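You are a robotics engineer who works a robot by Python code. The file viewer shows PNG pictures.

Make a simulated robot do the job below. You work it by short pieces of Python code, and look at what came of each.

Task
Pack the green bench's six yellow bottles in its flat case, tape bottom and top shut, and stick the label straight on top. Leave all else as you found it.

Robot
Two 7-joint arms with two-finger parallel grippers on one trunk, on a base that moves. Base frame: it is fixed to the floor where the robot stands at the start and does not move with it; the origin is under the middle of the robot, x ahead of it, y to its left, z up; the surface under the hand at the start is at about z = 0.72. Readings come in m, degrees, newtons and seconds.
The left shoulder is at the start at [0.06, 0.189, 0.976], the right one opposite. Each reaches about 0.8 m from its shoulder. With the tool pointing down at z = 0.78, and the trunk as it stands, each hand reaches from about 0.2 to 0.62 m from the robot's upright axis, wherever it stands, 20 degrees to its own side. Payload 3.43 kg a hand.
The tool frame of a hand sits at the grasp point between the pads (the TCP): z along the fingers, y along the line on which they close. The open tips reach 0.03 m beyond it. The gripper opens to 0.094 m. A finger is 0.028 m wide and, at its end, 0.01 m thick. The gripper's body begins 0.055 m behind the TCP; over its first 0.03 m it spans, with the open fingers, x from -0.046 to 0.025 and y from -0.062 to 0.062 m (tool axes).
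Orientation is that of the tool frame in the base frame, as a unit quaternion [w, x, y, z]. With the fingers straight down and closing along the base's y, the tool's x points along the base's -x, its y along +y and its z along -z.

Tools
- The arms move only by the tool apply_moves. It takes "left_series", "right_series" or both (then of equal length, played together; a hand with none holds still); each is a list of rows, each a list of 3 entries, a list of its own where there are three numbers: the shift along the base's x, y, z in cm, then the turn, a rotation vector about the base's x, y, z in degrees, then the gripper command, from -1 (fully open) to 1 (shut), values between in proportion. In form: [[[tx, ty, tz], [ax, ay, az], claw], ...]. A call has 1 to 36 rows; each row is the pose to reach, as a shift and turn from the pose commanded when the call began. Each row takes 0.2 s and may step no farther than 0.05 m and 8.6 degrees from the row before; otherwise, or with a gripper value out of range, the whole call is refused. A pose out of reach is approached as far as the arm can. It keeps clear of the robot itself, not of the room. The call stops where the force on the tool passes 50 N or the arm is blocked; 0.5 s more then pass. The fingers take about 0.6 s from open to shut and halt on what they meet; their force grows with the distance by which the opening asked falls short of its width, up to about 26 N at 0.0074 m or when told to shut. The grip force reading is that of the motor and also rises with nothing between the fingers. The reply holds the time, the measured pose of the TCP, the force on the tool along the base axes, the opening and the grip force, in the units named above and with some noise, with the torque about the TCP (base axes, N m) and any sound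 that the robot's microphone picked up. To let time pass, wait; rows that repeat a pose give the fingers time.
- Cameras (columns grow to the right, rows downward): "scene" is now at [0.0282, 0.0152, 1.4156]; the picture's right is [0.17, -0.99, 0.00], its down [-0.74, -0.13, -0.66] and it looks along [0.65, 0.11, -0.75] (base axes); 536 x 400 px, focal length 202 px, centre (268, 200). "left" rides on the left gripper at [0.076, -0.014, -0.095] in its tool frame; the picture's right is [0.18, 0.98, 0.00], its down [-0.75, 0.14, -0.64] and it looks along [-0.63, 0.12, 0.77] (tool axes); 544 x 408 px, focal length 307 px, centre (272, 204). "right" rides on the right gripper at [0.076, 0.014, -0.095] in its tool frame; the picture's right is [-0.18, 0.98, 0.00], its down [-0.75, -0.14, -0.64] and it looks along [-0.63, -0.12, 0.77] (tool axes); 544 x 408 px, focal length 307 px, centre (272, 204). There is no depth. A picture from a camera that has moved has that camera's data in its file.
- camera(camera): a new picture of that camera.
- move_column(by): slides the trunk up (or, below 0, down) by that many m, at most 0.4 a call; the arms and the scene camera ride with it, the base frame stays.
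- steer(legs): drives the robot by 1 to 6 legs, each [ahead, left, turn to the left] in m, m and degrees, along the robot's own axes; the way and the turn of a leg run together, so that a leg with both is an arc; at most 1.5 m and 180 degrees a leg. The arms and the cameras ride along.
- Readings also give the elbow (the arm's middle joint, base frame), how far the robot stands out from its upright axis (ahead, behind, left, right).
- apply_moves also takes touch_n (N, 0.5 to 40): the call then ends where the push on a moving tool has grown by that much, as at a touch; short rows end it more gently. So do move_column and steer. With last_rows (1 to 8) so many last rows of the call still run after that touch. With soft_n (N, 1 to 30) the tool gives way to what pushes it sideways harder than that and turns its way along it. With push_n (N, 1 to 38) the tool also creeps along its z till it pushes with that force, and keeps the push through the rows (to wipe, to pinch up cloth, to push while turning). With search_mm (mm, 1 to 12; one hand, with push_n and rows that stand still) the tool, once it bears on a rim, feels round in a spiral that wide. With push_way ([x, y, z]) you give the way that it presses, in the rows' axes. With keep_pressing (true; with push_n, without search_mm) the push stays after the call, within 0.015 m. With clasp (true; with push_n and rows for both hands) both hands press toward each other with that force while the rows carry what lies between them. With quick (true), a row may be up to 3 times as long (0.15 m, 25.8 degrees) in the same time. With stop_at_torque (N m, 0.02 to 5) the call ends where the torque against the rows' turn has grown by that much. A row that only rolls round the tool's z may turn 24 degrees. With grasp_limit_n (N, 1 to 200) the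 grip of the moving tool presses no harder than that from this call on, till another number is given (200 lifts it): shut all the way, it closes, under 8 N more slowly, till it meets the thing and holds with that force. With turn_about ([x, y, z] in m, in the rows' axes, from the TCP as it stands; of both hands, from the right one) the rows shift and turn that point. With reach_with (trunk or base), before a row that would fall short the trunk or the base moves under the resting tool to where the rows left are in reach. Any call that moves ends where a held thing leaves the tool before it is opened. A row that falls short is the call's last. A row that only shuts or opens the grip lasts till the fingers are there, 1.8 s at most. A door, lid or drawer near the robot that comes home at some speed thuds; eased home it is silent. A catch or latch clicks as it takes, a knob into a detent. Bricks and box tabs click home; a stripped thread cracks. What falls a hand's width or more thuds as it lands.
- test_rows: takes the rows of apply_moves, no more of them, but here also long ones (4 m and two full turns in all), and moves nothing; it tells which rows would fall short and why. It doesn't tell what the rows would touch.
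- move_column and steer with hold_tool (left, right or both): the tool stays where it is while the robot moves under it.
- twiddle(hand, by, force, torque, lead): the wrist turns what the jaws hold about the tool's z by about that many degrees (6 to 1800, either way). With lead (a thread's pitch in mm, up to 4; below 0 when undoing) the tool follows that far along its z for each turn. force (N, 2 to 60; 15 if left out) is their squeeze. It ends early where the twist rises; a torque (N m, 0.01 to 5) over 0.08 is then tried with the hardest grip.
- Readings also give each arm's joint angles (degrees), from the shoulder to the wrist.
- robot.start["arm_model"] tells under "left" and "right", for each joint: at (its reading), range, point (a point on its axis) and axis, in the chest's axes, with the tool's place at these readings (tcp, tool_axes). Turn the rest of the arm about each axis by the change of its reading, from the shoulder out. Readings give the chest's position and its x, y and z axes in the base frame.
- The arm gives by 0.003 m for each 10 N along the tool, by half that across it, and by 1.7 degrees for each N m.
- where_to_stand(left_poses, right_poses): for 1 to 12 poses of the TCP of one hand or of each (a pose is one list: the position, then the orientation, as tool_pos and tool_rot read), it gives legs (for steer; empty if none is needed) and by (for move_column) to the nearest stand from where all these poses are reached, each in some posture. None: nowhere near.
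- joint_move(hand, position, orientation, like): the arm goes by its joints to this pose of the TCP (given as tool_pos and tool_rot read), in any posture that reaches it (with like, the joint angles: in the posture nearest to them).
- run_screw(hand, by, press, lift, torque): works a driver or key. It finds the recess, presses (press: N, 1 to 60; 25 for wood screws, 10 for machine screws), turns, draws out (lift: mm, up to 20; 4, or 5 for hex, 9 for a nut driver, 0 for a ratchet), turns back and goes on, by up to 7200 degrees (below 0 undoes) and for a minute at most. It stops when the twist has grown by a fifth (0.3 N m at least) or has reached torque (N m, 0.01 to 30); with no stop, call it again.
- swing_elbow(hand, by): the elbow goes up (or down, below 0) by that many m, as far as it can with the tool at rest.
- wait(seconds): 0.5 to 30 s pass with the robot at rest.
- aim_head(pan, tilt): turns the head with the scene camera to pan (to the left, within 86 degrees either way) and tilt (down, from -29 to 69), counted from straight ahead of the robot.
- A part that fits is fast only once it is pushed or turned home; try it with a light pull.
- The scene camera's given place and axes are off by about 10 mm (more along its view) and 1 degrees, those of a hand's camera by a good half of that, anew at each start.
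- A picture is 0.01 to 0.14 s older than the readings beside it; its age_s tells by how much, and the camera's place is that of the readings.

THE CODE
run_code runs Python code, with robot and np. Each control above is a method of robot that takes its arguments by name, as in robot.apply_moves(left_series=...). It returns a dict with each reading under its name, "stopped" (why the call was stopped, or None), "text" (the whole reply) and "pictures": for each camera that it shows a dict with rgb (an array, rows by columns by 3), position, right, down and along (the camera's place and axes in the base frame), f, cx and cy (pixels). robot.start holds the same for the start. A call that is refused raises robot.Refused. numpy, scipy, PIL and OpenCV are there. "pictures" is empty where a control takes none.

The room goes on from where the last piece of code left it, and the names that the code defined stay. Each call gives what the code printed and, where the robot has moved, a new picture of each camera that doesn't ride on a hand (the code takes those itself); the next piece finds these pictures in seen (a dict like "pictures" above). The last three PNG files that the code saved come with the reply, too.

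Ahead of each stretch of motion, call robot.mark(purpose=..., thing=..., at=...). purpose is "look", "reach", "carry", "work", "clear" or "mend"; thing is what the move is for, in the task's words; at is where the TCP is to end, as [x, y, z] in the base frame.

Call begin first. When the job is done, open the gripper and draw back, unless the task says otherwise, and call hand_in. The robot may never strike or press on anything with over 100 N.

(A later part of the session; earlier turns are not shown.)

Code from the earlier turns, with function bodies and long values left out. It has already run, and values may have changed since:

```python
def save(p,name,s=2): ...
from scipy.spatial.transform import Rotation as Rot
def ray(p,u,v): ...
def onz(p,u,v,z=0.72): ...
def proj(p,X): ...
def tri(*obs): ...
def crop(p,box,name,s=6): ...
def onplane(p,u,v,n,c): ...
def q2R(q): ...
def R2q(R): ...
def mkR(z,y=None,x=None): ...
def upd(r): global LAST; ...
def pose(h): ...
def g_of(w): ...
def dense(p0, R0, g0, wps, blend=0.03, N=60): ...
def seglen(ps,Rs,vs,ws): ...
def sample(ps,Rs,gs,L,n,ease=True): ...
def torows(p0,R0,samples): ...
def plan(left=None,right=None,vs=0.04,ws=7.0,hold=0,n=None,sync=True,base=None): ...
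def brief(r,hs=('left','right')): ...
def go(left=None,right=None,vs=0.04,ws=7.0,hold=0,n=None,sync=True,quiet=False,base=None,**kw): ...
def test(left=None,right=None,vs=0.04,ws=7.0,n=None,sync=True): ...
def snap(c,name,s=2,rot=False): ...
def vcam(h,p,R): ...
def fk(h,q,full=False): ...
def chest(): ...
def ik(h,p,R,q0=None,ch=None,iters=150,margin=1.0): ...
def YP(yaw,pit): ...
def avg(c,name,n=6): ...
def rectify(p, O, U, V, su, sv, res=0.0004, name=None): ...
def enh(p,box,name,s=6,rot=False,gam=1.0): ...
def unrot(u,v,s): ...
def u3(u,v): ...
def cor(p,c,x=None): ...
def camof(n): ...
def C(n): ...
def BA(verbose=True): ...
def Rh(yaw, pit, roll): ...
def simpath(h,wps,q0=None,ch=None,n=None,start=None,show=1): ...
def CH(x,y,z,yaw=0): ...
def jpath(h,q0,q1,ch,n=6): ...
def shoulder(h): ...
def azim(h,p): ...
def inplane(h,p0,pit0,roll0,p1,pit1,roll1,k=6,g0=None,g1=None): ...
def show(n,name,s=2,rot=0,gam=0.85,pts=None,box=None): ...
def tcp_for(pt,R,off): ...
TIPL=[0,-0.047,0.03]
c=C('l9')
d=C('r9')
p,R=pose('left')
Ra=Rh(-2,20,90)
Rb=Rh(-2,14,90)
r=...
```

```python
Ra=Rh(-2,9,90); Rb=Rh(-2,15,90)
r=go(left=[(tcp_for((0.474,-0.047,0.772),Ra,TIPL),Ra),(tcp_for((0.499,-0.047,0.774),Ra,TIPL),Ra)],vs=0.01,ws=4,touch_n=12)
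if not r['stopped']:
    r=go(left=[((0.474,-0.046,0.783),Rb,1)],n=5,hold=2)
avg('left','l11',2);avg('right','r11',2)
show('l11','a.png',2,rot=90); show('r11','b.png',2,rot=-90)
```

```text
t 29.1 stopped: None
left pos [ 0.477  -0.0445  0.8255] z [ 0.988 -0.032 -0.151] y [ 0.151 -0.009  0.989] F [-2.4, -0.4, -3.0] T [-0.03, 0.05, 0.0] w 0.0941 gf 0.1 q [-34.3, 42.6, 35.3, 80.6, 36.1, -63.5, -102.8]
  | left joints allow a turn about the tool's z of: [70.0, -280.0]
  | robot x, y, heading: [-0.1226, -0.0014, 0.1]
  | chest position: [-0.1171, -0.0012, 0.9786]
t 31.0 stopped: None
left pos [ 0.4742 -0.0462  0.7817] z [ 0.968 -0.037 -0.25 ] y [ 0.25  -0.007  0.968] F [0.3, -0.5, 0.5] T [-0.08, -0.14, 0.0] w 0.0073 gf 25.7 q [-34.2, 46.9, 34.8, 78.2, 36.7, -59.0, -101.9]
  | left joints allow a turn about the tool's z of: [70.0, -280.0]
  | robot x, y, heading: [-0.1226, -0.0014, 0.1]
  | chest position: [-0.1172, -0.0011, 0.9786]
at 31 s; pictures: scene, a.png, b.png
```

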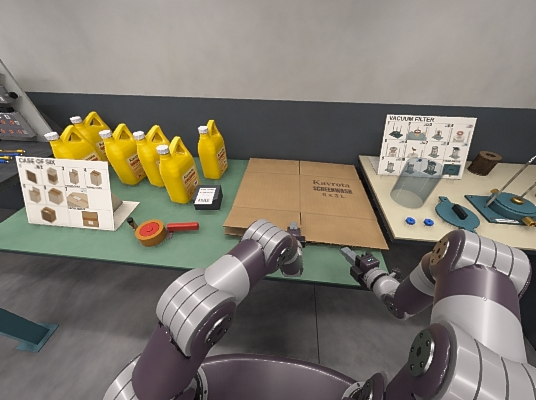

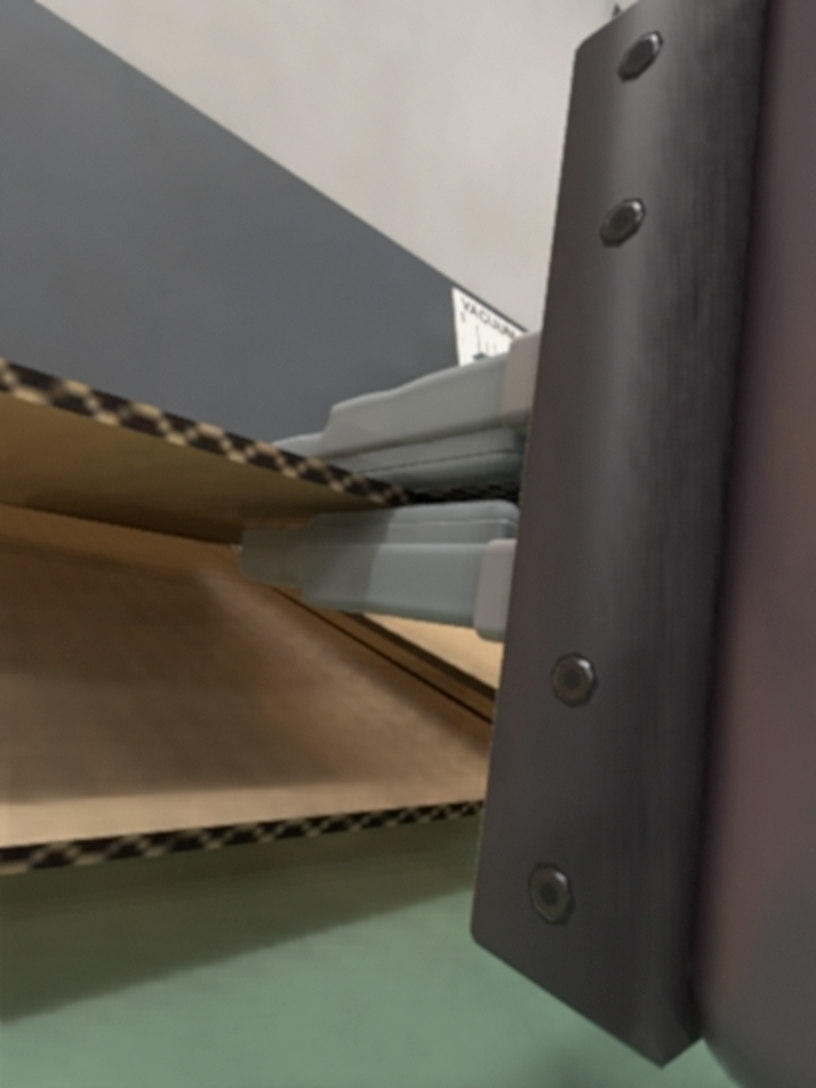

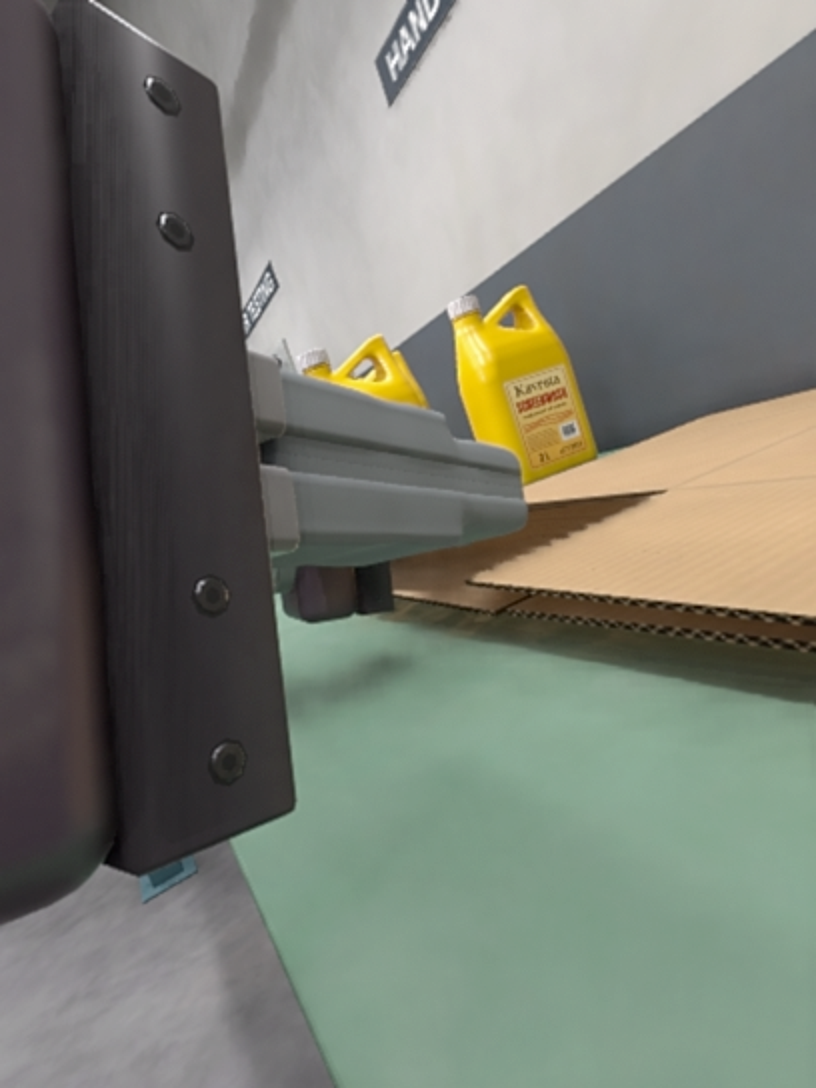

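```python
HG=np.array([0.603,0.243,0.724]); 
def wallpose(th,be,rad=0.289,yaw=-1.5):
    Rz=Rot.from_euler('z',yaw,degrees=True); Rx=Rot.from_euler('x',-th,degrees=True)
    b=np.radians(be)
    p=HG+(Rz*Rx).apply([-0.128*np.cos(b),-rad,0.128*np.sin(b)])+[0.007*np.cos(np.radians(th)),-0.002,0]
    return p,Rz*Rx*Rh(0,be,90)
print(wallpose(4.8,14.5)[0],pose('left')[0])
robot.mark(purpose="work",thing="flat case",at=list(wallpose(25,6)[0]))
r=go(left=[wallpose(11,12),wallpose(18,9),wallpose(25,6)],vs=0.015,ws=4,hold=2)
avg('left','l12',2);avg('right','r12',2)
show('l12','a.png',2,rot=90); show('r12','b.png',2,rot=-90)
```

```text
[ 0.4786 -0.041   0.7801] [ 0.4742 -0.0462  0.7817]
t 32.9 stopped: None
left pos [ 0.4743 -0.0149  0.8586] z [ 0.99  -0.082 -0.111] y [0.135 0.393 0.91 ] F [-6.1, -1.8, -3.1] T [0.6, 0.32, -0.13] w 0.0097 gf 26.0 q [-29.4, 33.6, 40.1, 85.9, 27.2, -65.1, -75.5]
  | left joints allow a turn about the tool's z of: [100.0, -250.0]
  | robot x, y, heading: [-0.1226, -0.0014, 0.1]
  | chest position: [-0.1175, -0.0014, 0.9792]
at 33 s; pictures: scene, a.png, b.png
```

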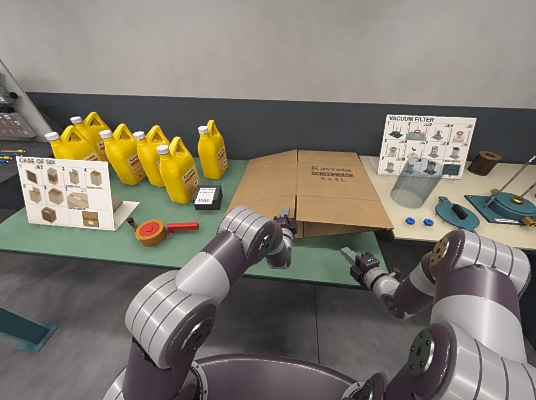

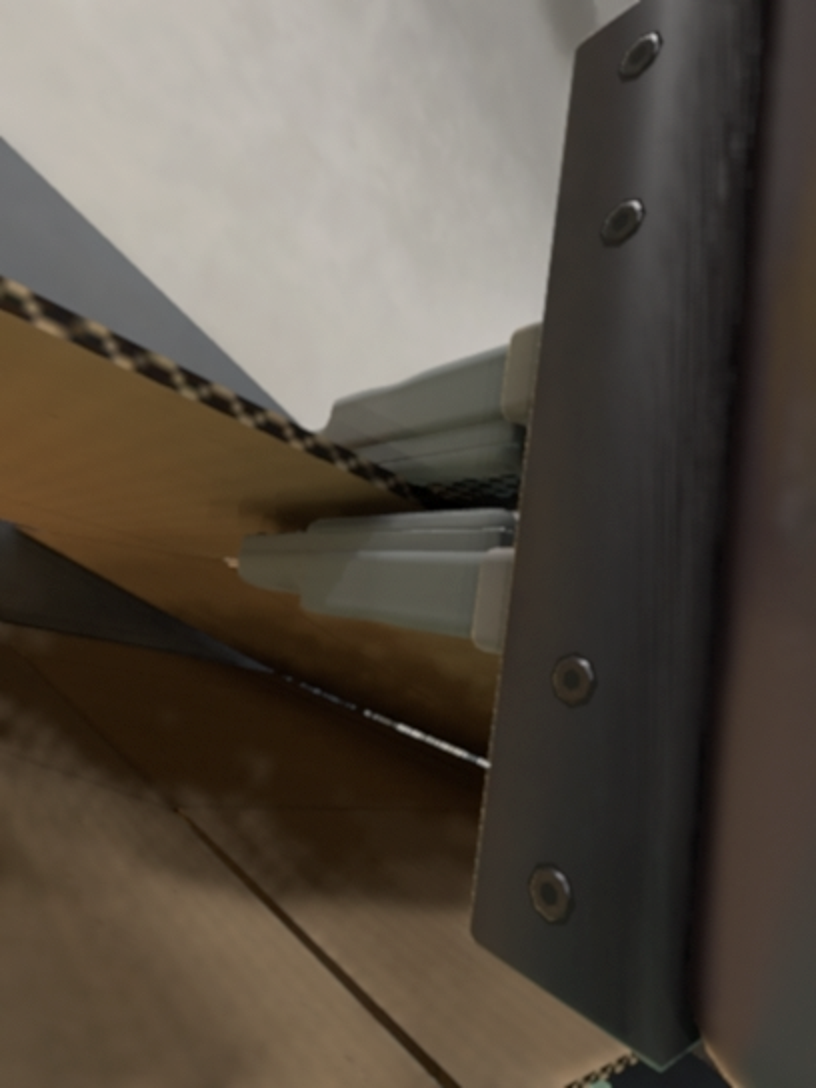

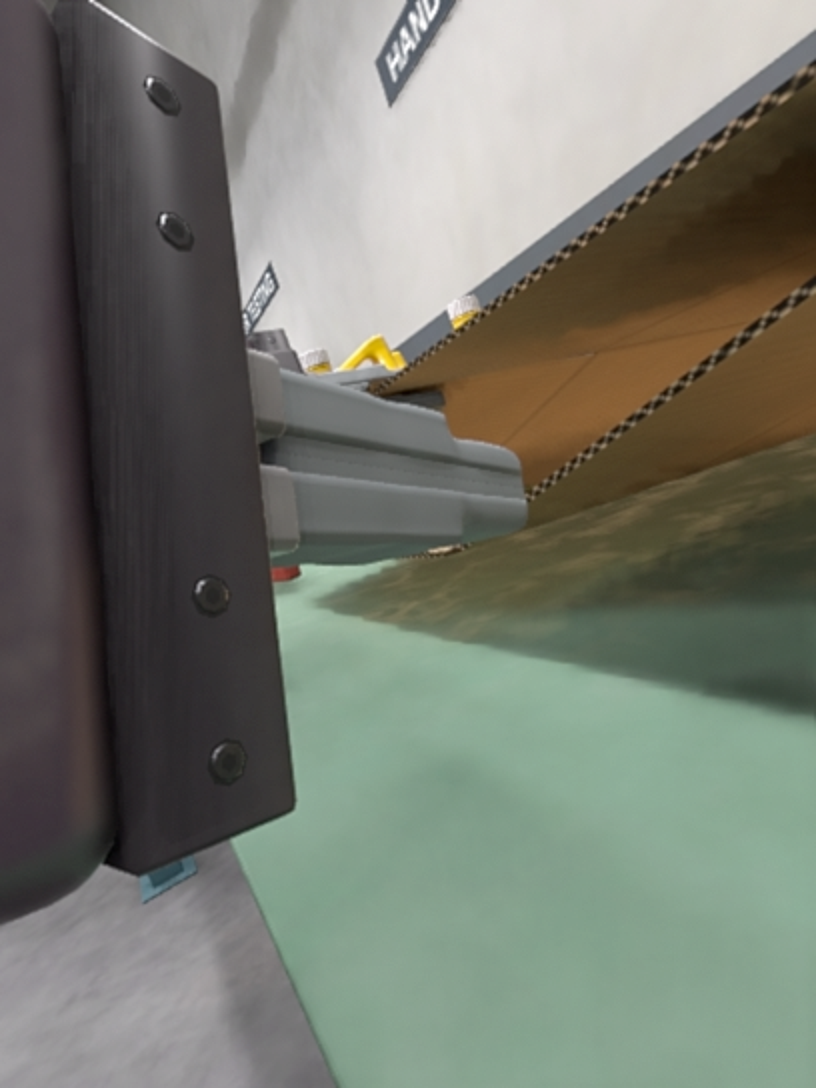

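```python
avg('scene','s12',3)
show('s12','a.png',7,box=(200,135,410,285))
c=C('l12'); d=C('r12'); s=C('s12')
def ur(u,v,rot,s=2):
    # pixel in rotated display -> raw
    if rot==90: return 544-v/s,u/s
    if rot==-90: return v/s,408-u/s
    if rot==180: return 544-u/s,408-v/s
    return u/s,v/s
print('bottom slot root',onplane(c,*ur(180,810,90),[1,0,0],0.602),onplane(c,*ur(180,810,90),[0,1,0],-0.108))
print('top slot root',onplane(c,*ur(228,562,90),[1,0,0],0.602))
print('roof flap edge',onplane(d,*ur(375,392,-90),[1,0,0],0.445),onplane(d,*ur(812,65,-90),[1,0,0],0.44))
print('wall flap edge',onplane(d,*ur(530,500,-90),[1,0,0],0.445),onplane(d,*ur(812,283,-90),[1,0,0],0.44))
print('floor flap edge',onplane(d,*ur(465,548,-90),[1,0,0],0.445),onplane(d,*ur(420,556,-90),[1,0,0],0.447))
```

```text
bottom slot root [ 0.602  -0.0967  0.7595] [ 0.6191 -0.108   0.7546]
top slot root [ 0.602  -0.0538  0.8481]
roof flap edge [ 0.445  -0.0534  0.8624] [ 0.44   -0.2858  0.8692]
wall flap edge [ 0.445  -0.1526  0.7904] [ 0.44   -0.2765  0.8297]
floor flap edge [ 0.445  -0.0905  0.771 ] [ 0.447  -0.035   0.7668]
at 33 s; pictures: a.png
```

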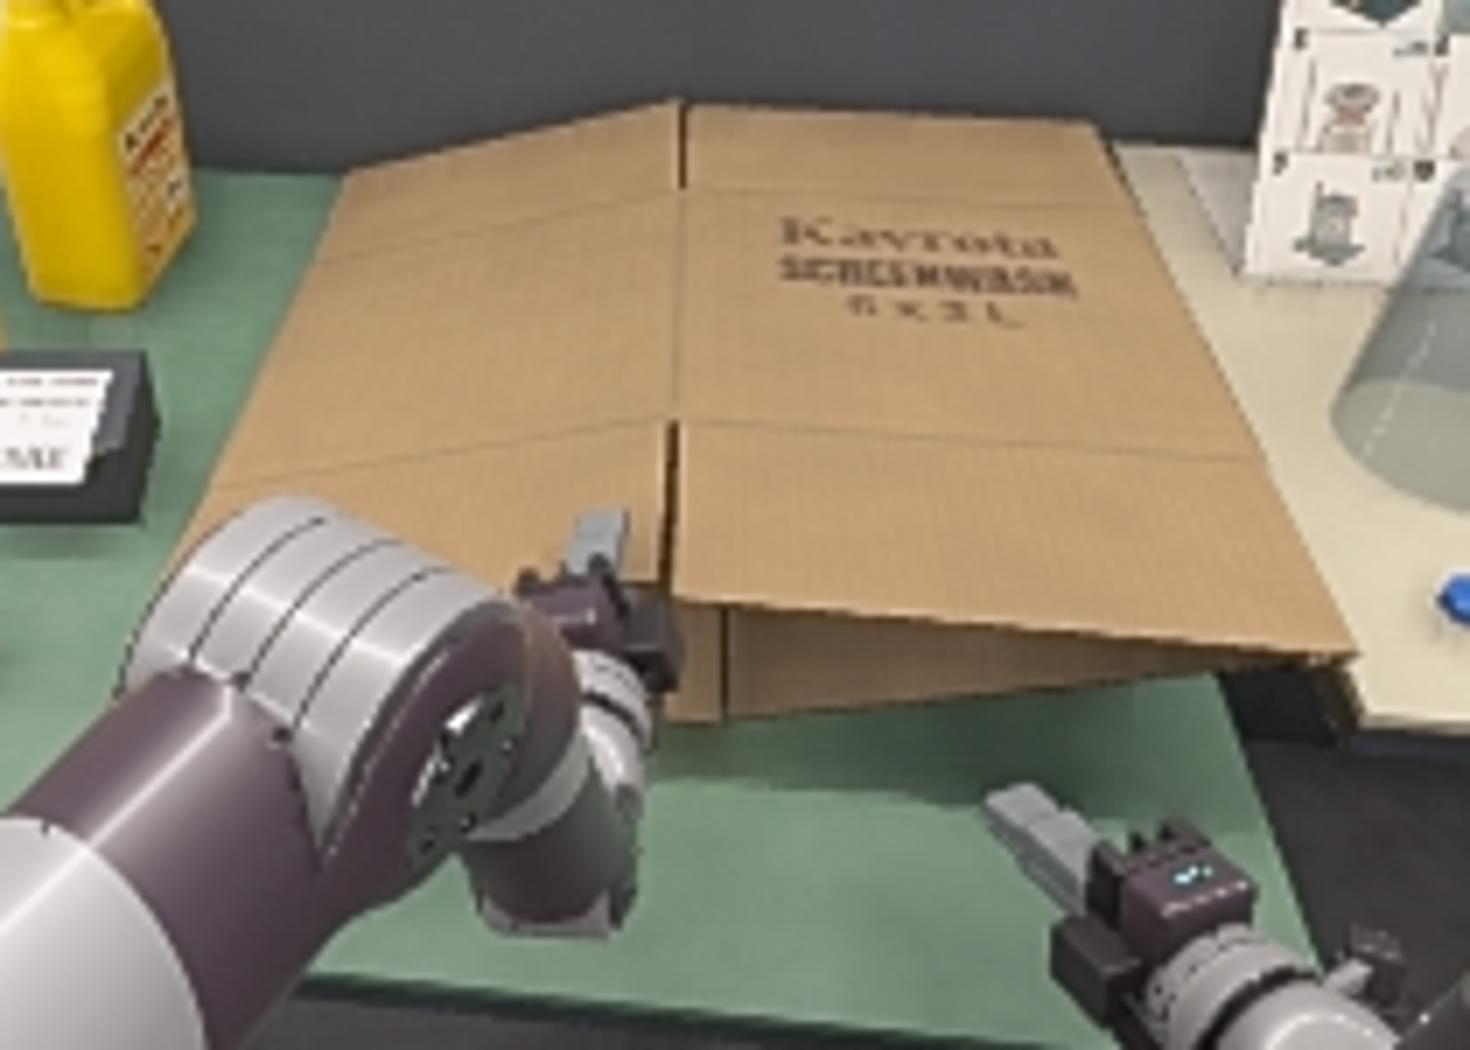

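```python
from scipy.spatial import cKDTree
def boxpts(lo,hi,d=0.01):
    ax=[np.linspace(l,h,max(2,int(np.ceil((h-l)/d))+1)) for l,h in zip(lo,hi)]
    G=np.stack(np.meshgrid(*ax,indexing='ij'),-1).reshape(-1,3)
    m=np.zeros(len(G),bool)
    for i in range(3): m|=np.isclose(G[:,i],lo[i])|np.isclose(G[:,i],hi[i])
    return G[m]
def cyl(a,b,r,d=0.012):
    a=np.array(a,float);b=np.array(b,float);u=(b-a)/np.linalg.norm(b-a); e=np.cross(u,[0.3,0.5,0.81]);e/=np.linalg.norm(e);f=np.cross(u,e)
    th=np.linspace(0,2*np.pi,int(2*np.pi*r/d)+1)
    return np.array([a+(b-a)*s+r*(e*np.cos(t)+f*np.sin(t)) for s in np.linspace(0,1,int(np.linalg.norm(b-a)/d)+2) for t in th])
_G={}
def grip_parts(h,w):
    key=(h,round(w,3))
    if key not in _G:
        sy=-0.014 if h=='left' else 0.014
        fin=[]
        for s in (-1,1):
            for t,z0,z1 in ((0.011,0.008,0.03),(0.018,-0.055,0.008)):
                y=sorted([s*w/2,s*(w/2+t)]); fin.append(boxpts((-0.014,y[0],z0),(0.014,y[1],z1),0.007))
        yb=max(0.056,w/2+0.016)
        _G[key]=dict(fin=np.vstack(fin),body=np.vstack([boxpts((-0.046,-yb,-0.085),(0.025,yb,-0.055)),boxpts((-0.046,-0.056,-0.115),(0.028,0.056,-0.085))]),
            wrist=cyl((0,0,-0.245),(0,0,-0.115),0.042),cam=np.vstack([boxpts((0.066,sy-0.018,-0.125),(0.105,sy+0.018,-0.087)),cyl((0.035,sy*0.3,-0.15),(0.08,sy,-0.115),0.008)]))
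    return _G[key]
def gpts(h,p,R,w,parts=None):
    g=grip_parts(h,w); return np.vstack([R.apply(v)+p for k,v in g.items() if parts is None or k in parts])
def armpts(h,q,ch=None):
    c,A=chest() if ch is None else ch
    t,R,pts,ax=fk(h,q,True); Q=pts@A.T+c
    return np.vstack([cyl(Q[i],Q[j],r,0.018) for i,j,r in ((1,2,0.058),(2,3,0.055),(3,4,0.052),(4,5,0.042))])
def mind(A,B): return float(cKDTree(A).query(B)[0].min())
def quad(o,u,v,d=0.01):
    o,u,v=map(lambda a:np.array(a,float),(o,u,v))
    return np.array([o+u*a+v*b for a in np.linspace(0,1,int(np.linalg.norm(u)/d)+2) for b in np.linspace(0,1,int(np.linalg.norm(v)/d)+2)])
def lowtip(pt,R,h='right',w=0.0):
    # TCP such that the fingertip centre is over pt and its lowest point at pt's height
    f=R.apply(grip_parts(h,w)['fin']); tip=R.apply([0,0,0.03])
    return np.array([pt[0]-tip[0],pt[1]-tip[1],pt[2]-f[:,2].min()])
HG=np.array([0.599,0.243,0.724])
seq=[(pose('left'),(0.482,-0.083,0.785),Rh(45,15,-90),25),(wallpose(33,5),(0.484,-0.08,0.725),Rh(38,30,-90),33),(wallpose(48,3),(0.49,-0.072,0.725),Rh(18,31,-90),48),(wallpose(62,2),(0.495,-0.062,0.725),Rh(5,32,-90),62),(wallpose(90,0),(0.495,-0.062,0.725),Rh(5,32,-90),90),(wallpose(105,0),(0.495,-0.062,0.725),Rh(5,32,-90),105)]
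for (pl,Rl),tp,Rr,th in seq:
    pr=lowtip(tp,Rr); A=gpts('left',pl,Rl,0.008); B=gpts('right',pr,Rr,0)
    t=np.radians(th); rw=quad((0.443,-0.105,0.724),(0.16,0,0),(0,-0.315*np.cos(t),0.315*np.sin(t)))
    rf=quad((0.443,0.243-0.318*np.cos(t),0.724+0.318*np.sin(t)),(0.16,0,0),(0,-0.35,0))
    print(th,pr,'hands',round(mind(A,B),3),'wall flap',round(mind(rw,B),3),'roof',round(mind(rf,B),3),'low',gpts('right',pr,Rr,0,['body','cam'])[:,2].min().round(3),ik('right',pr,Rr)[0].round())
```

```text
25 [ 0.4615 -0.1035  0.8045] hands 0.032 wall flap 0.006 roof 0.005 low 0.765 [  8.  35.  47.  77. -60. -63. -71.]
33 [ 0.4635 -0.096   0.7495] hands 0.046 wall flap 0.002 roof 0.046 low 0.729 [  2.  37.  46.  78. -51. -46. -72.]
48 [ 0.4655 -0.0799  0.7499] hands 0.092 wall flap 0.013 roof 0.109 low 0.73 [ -9.  32.  50.  80. -12. -41. -86.]
62 [ 0.4697 -0.0642  0.7502] hands 0.128 wall flap 0.028 roof 0.151 low 0.732 [-17.  33.  49.  79.  17. -39. -97.]
90 [ 0.4697 -0.0642  0.7502] hands 0.244 wall flap 0.013 roof 0.187 low 0.732 [-17.  33.  49.  79.  17. -39. -97.]
105 [ 0.4697 -0.0642  0.7502] hands 0.293 wall flap 0.002 roof 0.178 low 0.732 [-17.  33.  49.  79.  17. -39. -97.]
at 33 s; pictures: none, as the robot has not moved
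```

```python
Rr=Rh(45,13,-90)
robot.mark(purpose="reach",thing="flat case",at=[0.452,-0.103,0.803])
r=go(right=[(lowtip((0.43,-0.13,0.795),Rr),Rr),(lowtip((0.472,-0.083,0.787),Rr),Rr)],vs=0.02,ws=6,hold=1)
avg('right','r13',2); show('r13','b.png',2,rot=-90)
```

```text
t 35.2 stopped: None
right pos [ 0.4508 -0.1035  0.8056] z [ 0.705  0.672 -0.225] y [-0.161 -0.157 -0.974] F [-4.9, -1.7, 1.2] T [-0.1, -0.1, -0.69] w 0.0002 gf 20.1 q [8.1, 33.1, 49.4, 79.1, -56.8, -66.2, -74.5]
  | right joints allow a turn about the tool's z of: [250.0, -110.0]
  | robot x, y, heading: [-0.1228, -0.0014, 0.1]
  | chest position: [-0.1175, -0.001, 0.9792]
at 35 s; pictures: scene, b.png
```

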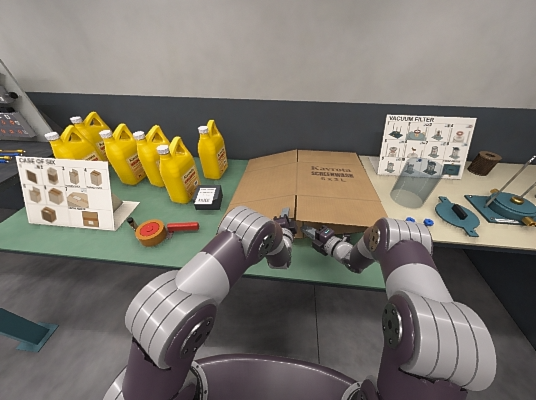

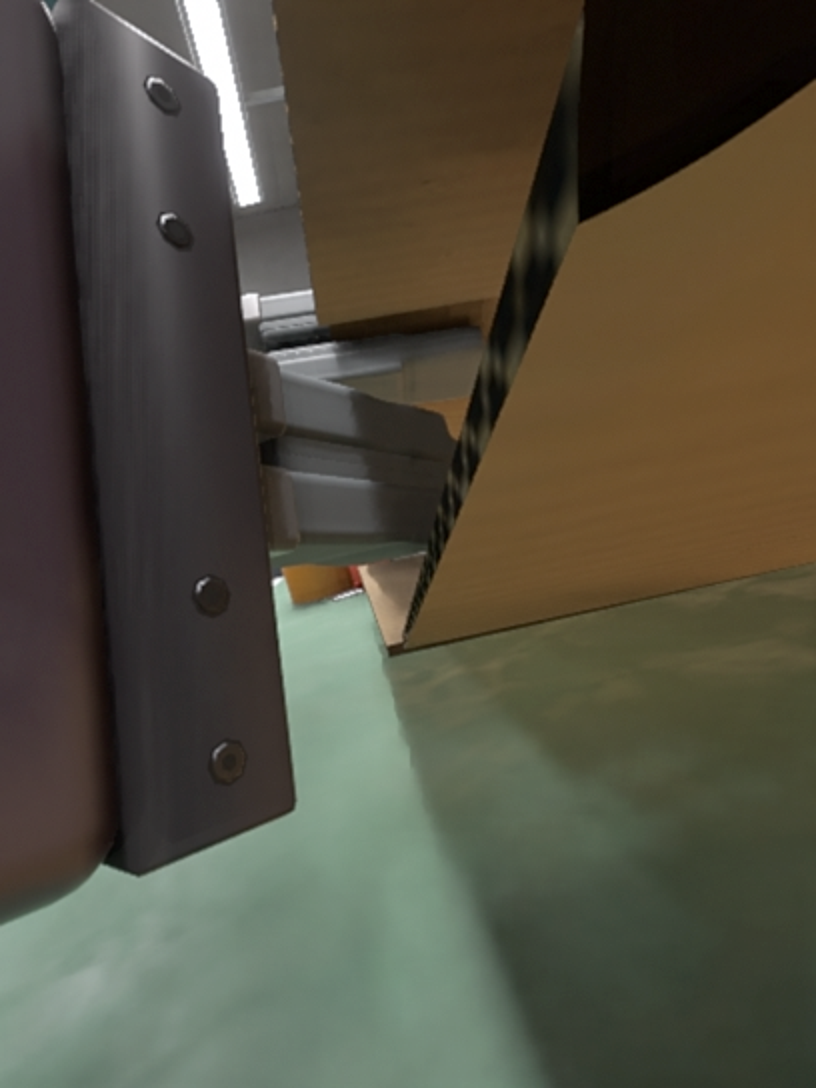

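```python
robot.mark(purpose="work",thing="flat case",at=[0.462,-0.085,0.751])
R1=Rh(34,15,-90);R2=Rh(26,24,-90);R3=Rh(18,30,-90)
r=go(left=[wallpose(27,6),wallpose(32,4),wallpose(40,2)],right=[(lowtip((0.476,-0.082,0.776),R1),R1),(lowtip((0.48,-0.079,0.748),R2),R2),(lowtip((0.484,-0.076,0.726),R3),R3)],vs=0.012,ws=4,hold=2)
avg('right','r13',2); show('r13','b.png',2,rot=-90); avg('scene','s13',2); show('s13','a.png',6,box=(190,120,410,290))
```

```text
t 37.5 stopped: None
left pos [0.4721 0.027  0.9143] z [ 0.999 -0.046 -0.018] y [0.044 0.649 0.759] F [-2.7, 1.1, -5.0] T [0.56, 0.17, -0.53] w 0.0092 gf 26.4 q [-25.1, 23.9, 42.5, 91.6, 24.1, -68.9, -58.2]
right pos [ 0.4602 -0.0825  0.7518] z [ 0.817  0.289 -0.499] y [-0.474 -0.158 -0.866] F [0.6, -1.9, 2.3] T [-0.03, -0.04, 0.0] w 0.0002 gf 19.5 q [-7.8, 30.4, 51.6, 81.5, -14.6, -44.0, -85.0]
  | left joints allow a turn about the tool's z of: [110.0, -230.0]
  | right joints allow a turn about the tool's z of: [250.0, -90.0]
  | robot x, y, heading: [-0.1227, -0.0014, 0.1]
  | chest position: [-0.1167, 0.0006, 0.9803]
at 38 s; pictures: scene, b.png, a.png
```

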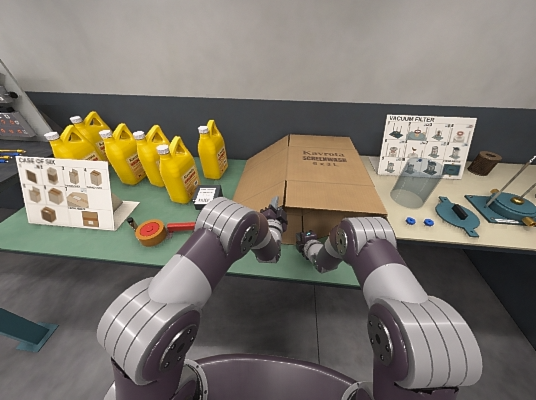

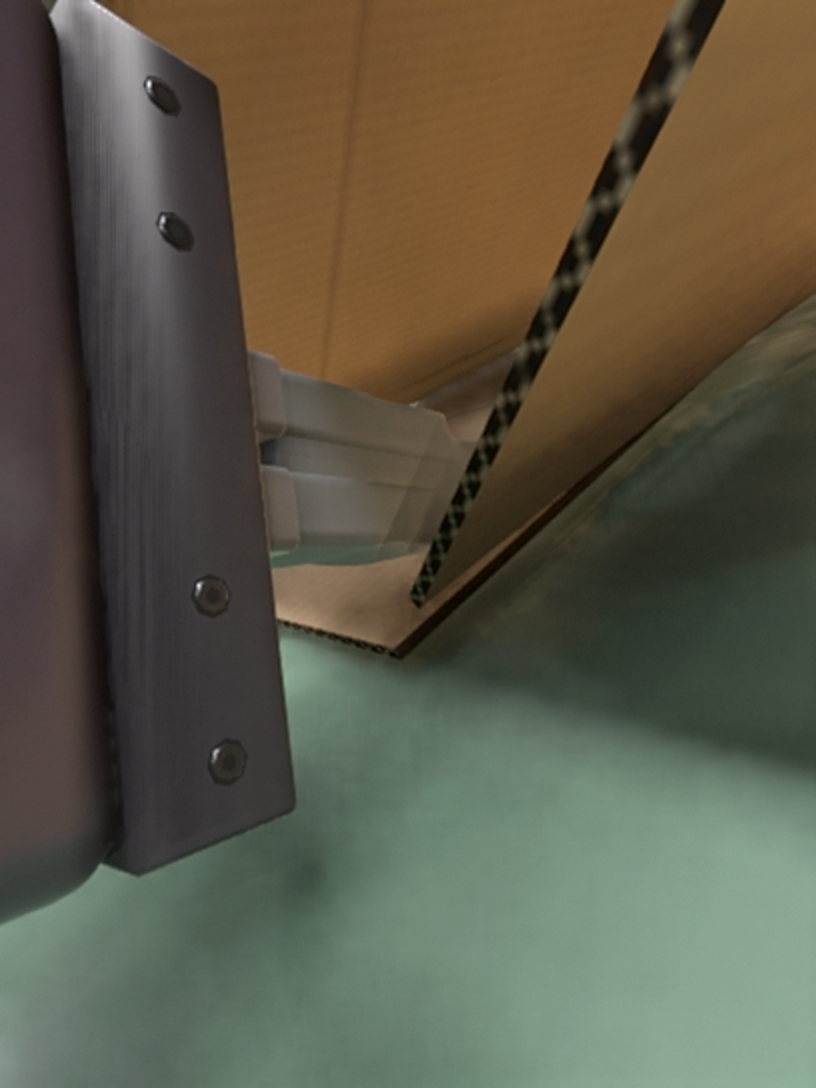

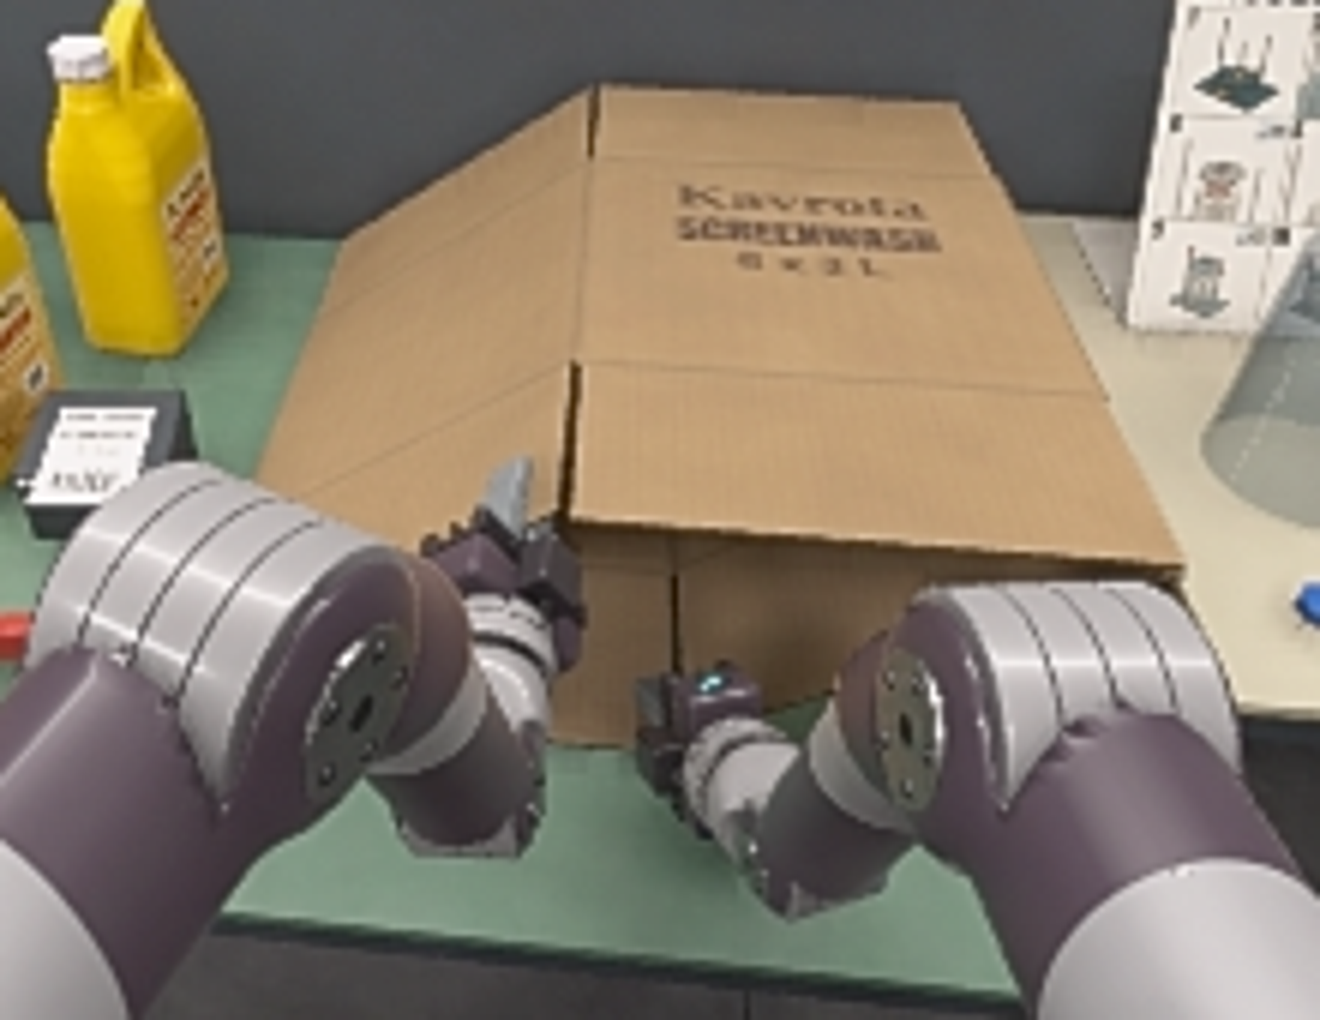

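```python
robot.mark(purpose="work",thing="flat case",at=list(wallpose(90,0)[0]))
R1=Rh(8,31,-90);R2=Rh(3,32,-90)
ths=[50,60,70,80,90]
WR=[(lowtip((0.487,-0.066,0.726),R1),R1),(lowtip((0.49,-0.055,0.726),R2),R2),(lowtip((0.492,-0.046,0.726),R2),R2),(lowtip((0.492,-0.04,0.726),R2),R2),(lowtip((0.492,-0.036,0.726),R2),R2)]
r=go(left=[wallpose(t,0) for t in ths],right=WR,vs=0.02,ws=5,hold=2)
avg('right','r14',2); show('r14','b.png',2,rot=-90); avg('scene','s14',2); show('s14','a.png',6,box=(170,90,390,290))
```

```text
t 41.3 stopped: None
left pos [0.4691 0.2448 1.0133] z [ 1.    -0.006  0.003] y [ 0.006  1.    -0.008] F [-1.4, -1.1, -0.1] T [0.52, -0.4, -0.33] w 0.0122 gf 26.0 q [10.0, 5.3, 40.6, 101.7, -12.2, -58.3, 7.0]
right pos [ 0.4662 -0.0379  0.7516] z [ 0.844  0.049 -0.534] y [-0.533 -0.031 -0.845] F [0.3, 0.1, 0.1] T [0.02, -0.02, 0.0] w 0.0002 gf 20.1 q [-21.9, 33.8, 47.3, 78.3, 25.8, -38.7, -100.4]
  | left joints allow a turn about the tool's z of: [180.0, -160.0]
  | right joints allow a turn about the tool's z of: [290.0, -70.0]
  | robot x, y, heading: [-0.1227, -0.0014, 0.1]
  | chest position: [-0.1173, -0.0001, 0.9796]
at 41 s; pictures: scene, b.png, a.png
```

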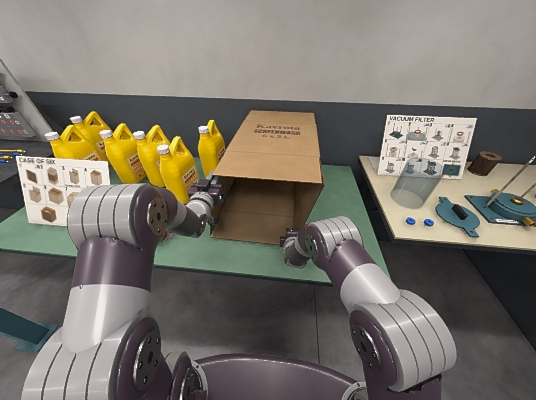

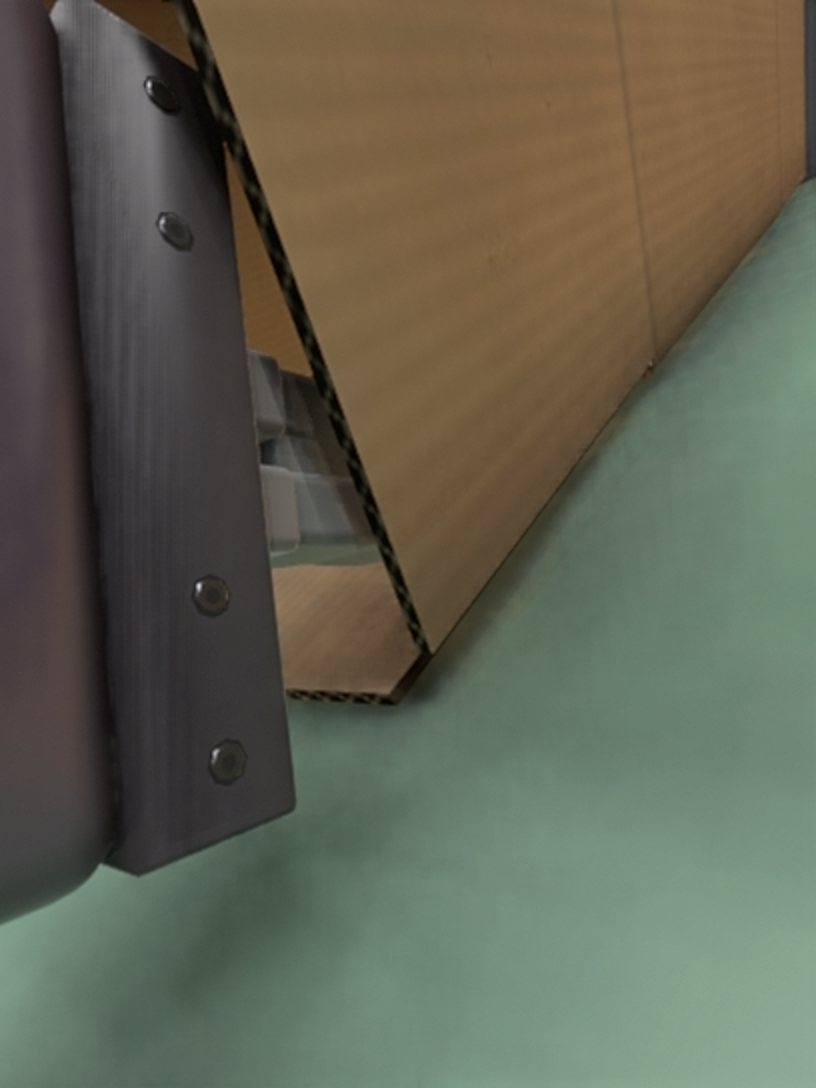

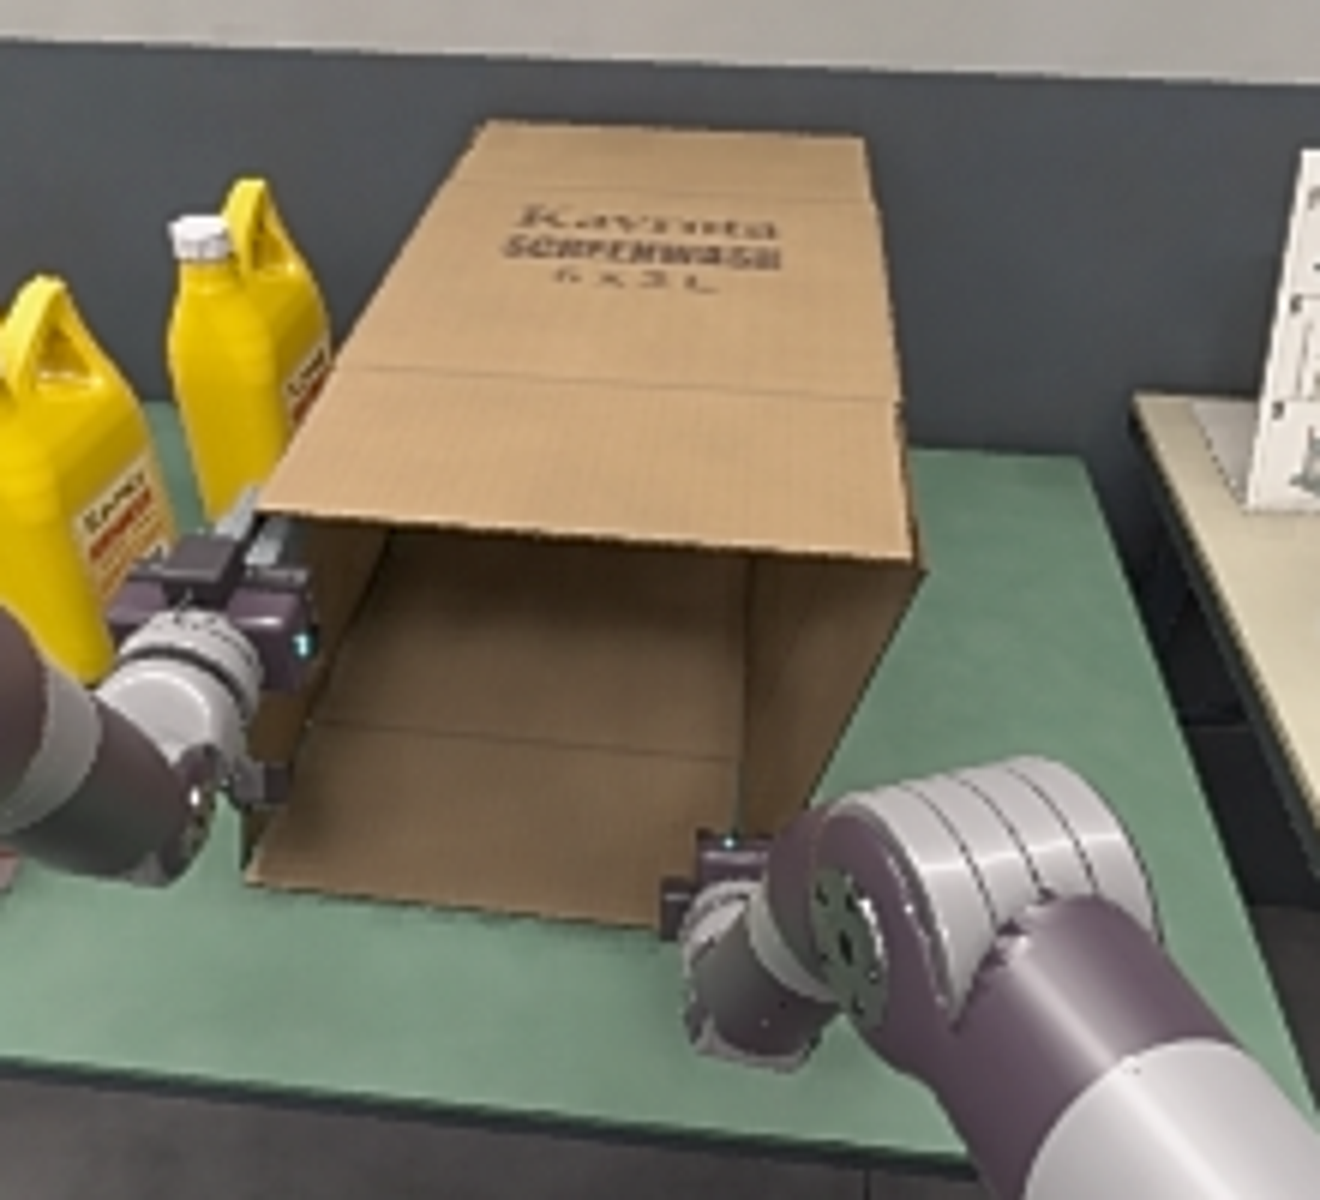

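```python
s=C('s14'); d=C('r14')
def z6(u,v): return 170+u/6,90+v/6
F=dict(fl=(249,882),flc=(312,720),frc=(740,758))
for k,(u,v) in F.items(): print(k,onz(s,*z6(u,v),0.7235))
print('floor R corner',onz(d,*ur(393,695,-90),0.7235),'slot root',onz(d,*ur(652,370,-90),0.7235),'far',onz(d,*ur(803,180,-90),0.7235))
for z in (1.03,1.04):
    print(z,[onz(s,*z6(u,v),z) for u,v in [(257,509),(913,557),(337,365),(900,401),(452,182),(875,201),(487,121),(863,137)]])
avg('left','l14',2); show('l14','a.png',2,rot=180)
```

```text
fl [0.4418 0.3001 0.7235]
flc [0.6082 0.2992 0.7235]
frc [ 0.6007 -0.0502  0.7235]
floor R corner [ 0.4356 -0.04    0.7235] slot root [ 0.6092 -0.0478  0.7235] far [ 1.0554 -0.0672  0.7235]
1.03 [array([0.4713, 0.2474, 1.03  ]), array([ 0.4637, -0.1171,  1.03  ]), array([0.6403, 0.2447, 1.03  ]), array([ 0.6314, -0.1256,  1.03  ]), array([0.9725, 0.2278, 1.03  ]), array([ 0.9683, -0.1356,  1.03  ]), array([1.1326, 0.2228, 1.03  ]), array([ 1.1266, -0.1366,  1.03  ])]
1.04 [array([0.4574, 0.2413, 1.04  ]), array([ 0.45  , -0.1139,  1.04  ]), array([0.6221, 0.2386, 1.04  ]), array([ 0.6134, -0.1222,  1.04  ]), array([0.9458, 0.2222, 1.04  ]), array([ 0.9418, -0.132 ,  1.04  ]), array([1.1019, 0.2173, 1.04  ]), array([ 1.0961, -0.133 ,  1.04  ])]
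at 41 s; pictures: a.png
```

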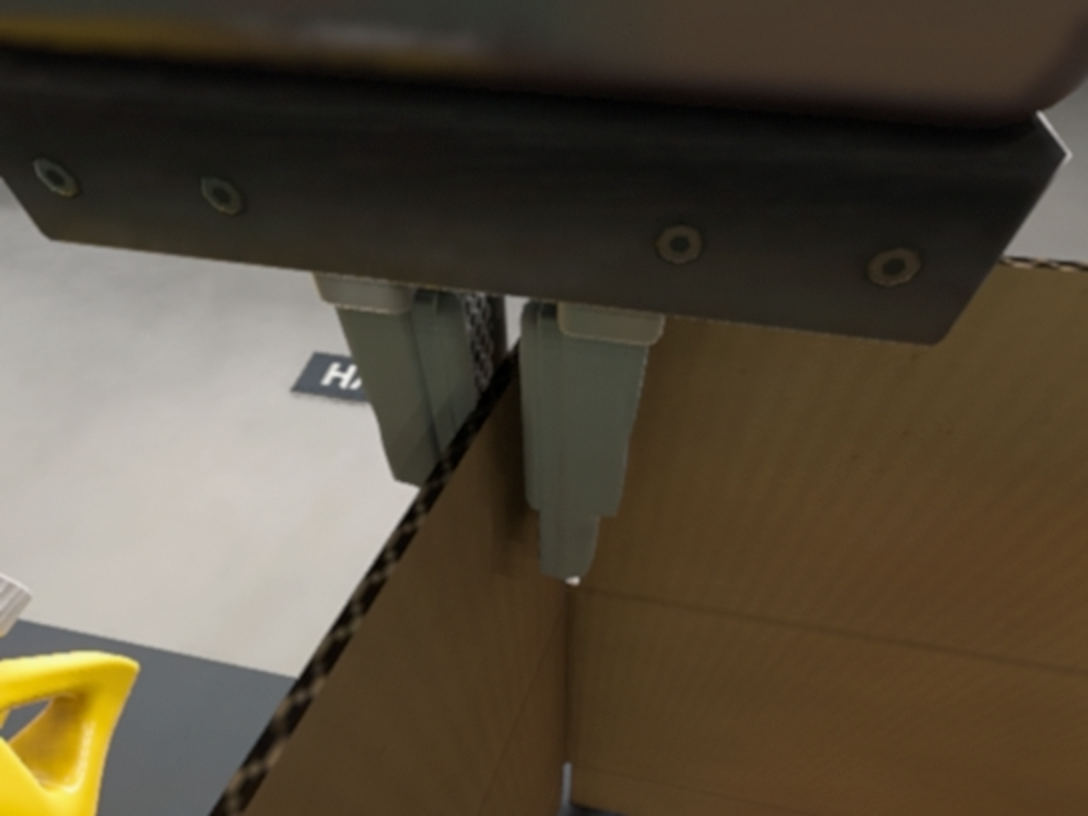

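```python
def wall2(yh,th,x=0.469,rad=0.294,roll=None):
    t=np.radians(th)
    return np.array([x,yh-rad*np.cos(t),0.724+rad*np.sin(t)]),Rh(-1,0,90-th if roll is None else roll)
R2=Rh(3,32,-90)
robot.mark(purpose="work",thing="flat case",at=[0.485,-0.09,0.75])
r=go(right=[(lowtip((0.50,-0.02,0.732),R2),R2),(lowtip((0.512,0.025,0.733),R2),R2)],vs=0.025)
r=go(right=[(lowtip((0.512,0.025,0.719),R2),R2)],vs=0.004,touch_n=9)
pr,Rr=pose('right'); print(gpts('right',pr,Rr,0,['fin'])[:,2].min())
```

```text
t 42.5 stopped: None
right pos [0.4846 0.0234 0.7572] z [ 0.848  0.038 -0.528] y [-0.527 -0.024 -0.849] F [0.5, -0.4, 0.4] T [0.05, -0.01, 0.01] w 0.0002 gf 20.0 q [-28.9, 41.4, 39.2, 72.2, 40.8, -35.2, -110.6]
  | right joints allow a turn about the tool's z of: [300.0, -60.0]
  | robot x, y, heading: [-0.1226, -0.0014, 0.1]
  | chest position: [-0.1171, 0.0001, 0.9796]
t 43.8 stopped: None
right pos [0.4881 0.0246 0.7473] z [ 0.852  0.046 -0.522] y [-0.521 -0.028 -0.853] F [-1.9, -1.7, 7.6] T [-0.02, -0.11, -0.05] w 0.0002 gf 19.4 q [-28.7, 43.3, 39.4, 70.6, 39.2, -35.8, -109.4]
  | right joints allow a turn about the tool's z of: [320.0, -60.0]
  | robot x, y, heading: [-0.1227, -0.0014, 0.1]
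  | chest position: [-0.1173, 0.0003, 0.9796]
0.7222495243144826
at 44 s; pictures: scene
```

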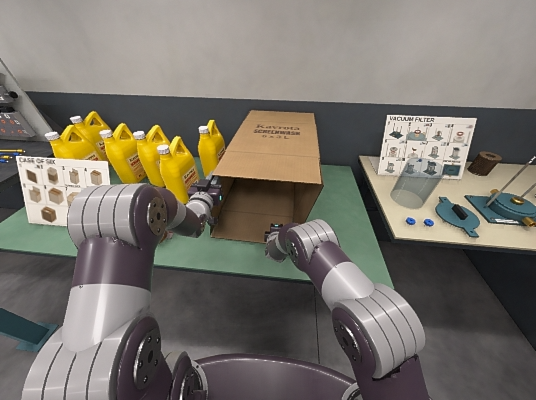

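```python
pr,Rr=pose('right')
r=go(left=[wall2(0.27,85,roll=1),wall2(0.243,90)],right=[(pr+[0,-0.025,-0.001],Rr),(pr+[0,-0.058,-0.001],Rr)],vs=0.012,hold=2)
avg('scene','s15',2); show('s15','a.png',6,box=(170,90,390,290))
```

```text
t 45.2 stopped: None
left pos [0.4678 0.2417 1.0177] z [ 1.    -0.011 -0.008] y [ 0.011  1.    -0.   ] F [-2.9, -0.8, -0.4] T [0.56, -0.22, -0.2] w 0.0081 gf 25.6 q [9.6, 4.3, 40.1, 102.3, -12.3, -56.8, 6.7]
right pos [ 0.4897 -0.032   0.7472] z [ 0.854  0.052 -0.518] y [-0.517 -0.029 -0.855] F [3.2, 3.3, 5.6] T [0.09, -0.15, 0.11] w 0.0002 gf 19.4 q [-21.2, 38.7, 44.3, 73.6, 25.6, -37.1, -101.3]
  | left joints allow a turn about the tool's z of: [180.0, -160.0]
  | right joints allow a turn about the tool's z of: [300.0, -70.0]
  | robot x, y, heading: [-0.1227, -0.0014, 0.1]
  | chest position: [-0.1177, 0.0013, 0.9797]
at 45 s; pictures: scene, a.png
```

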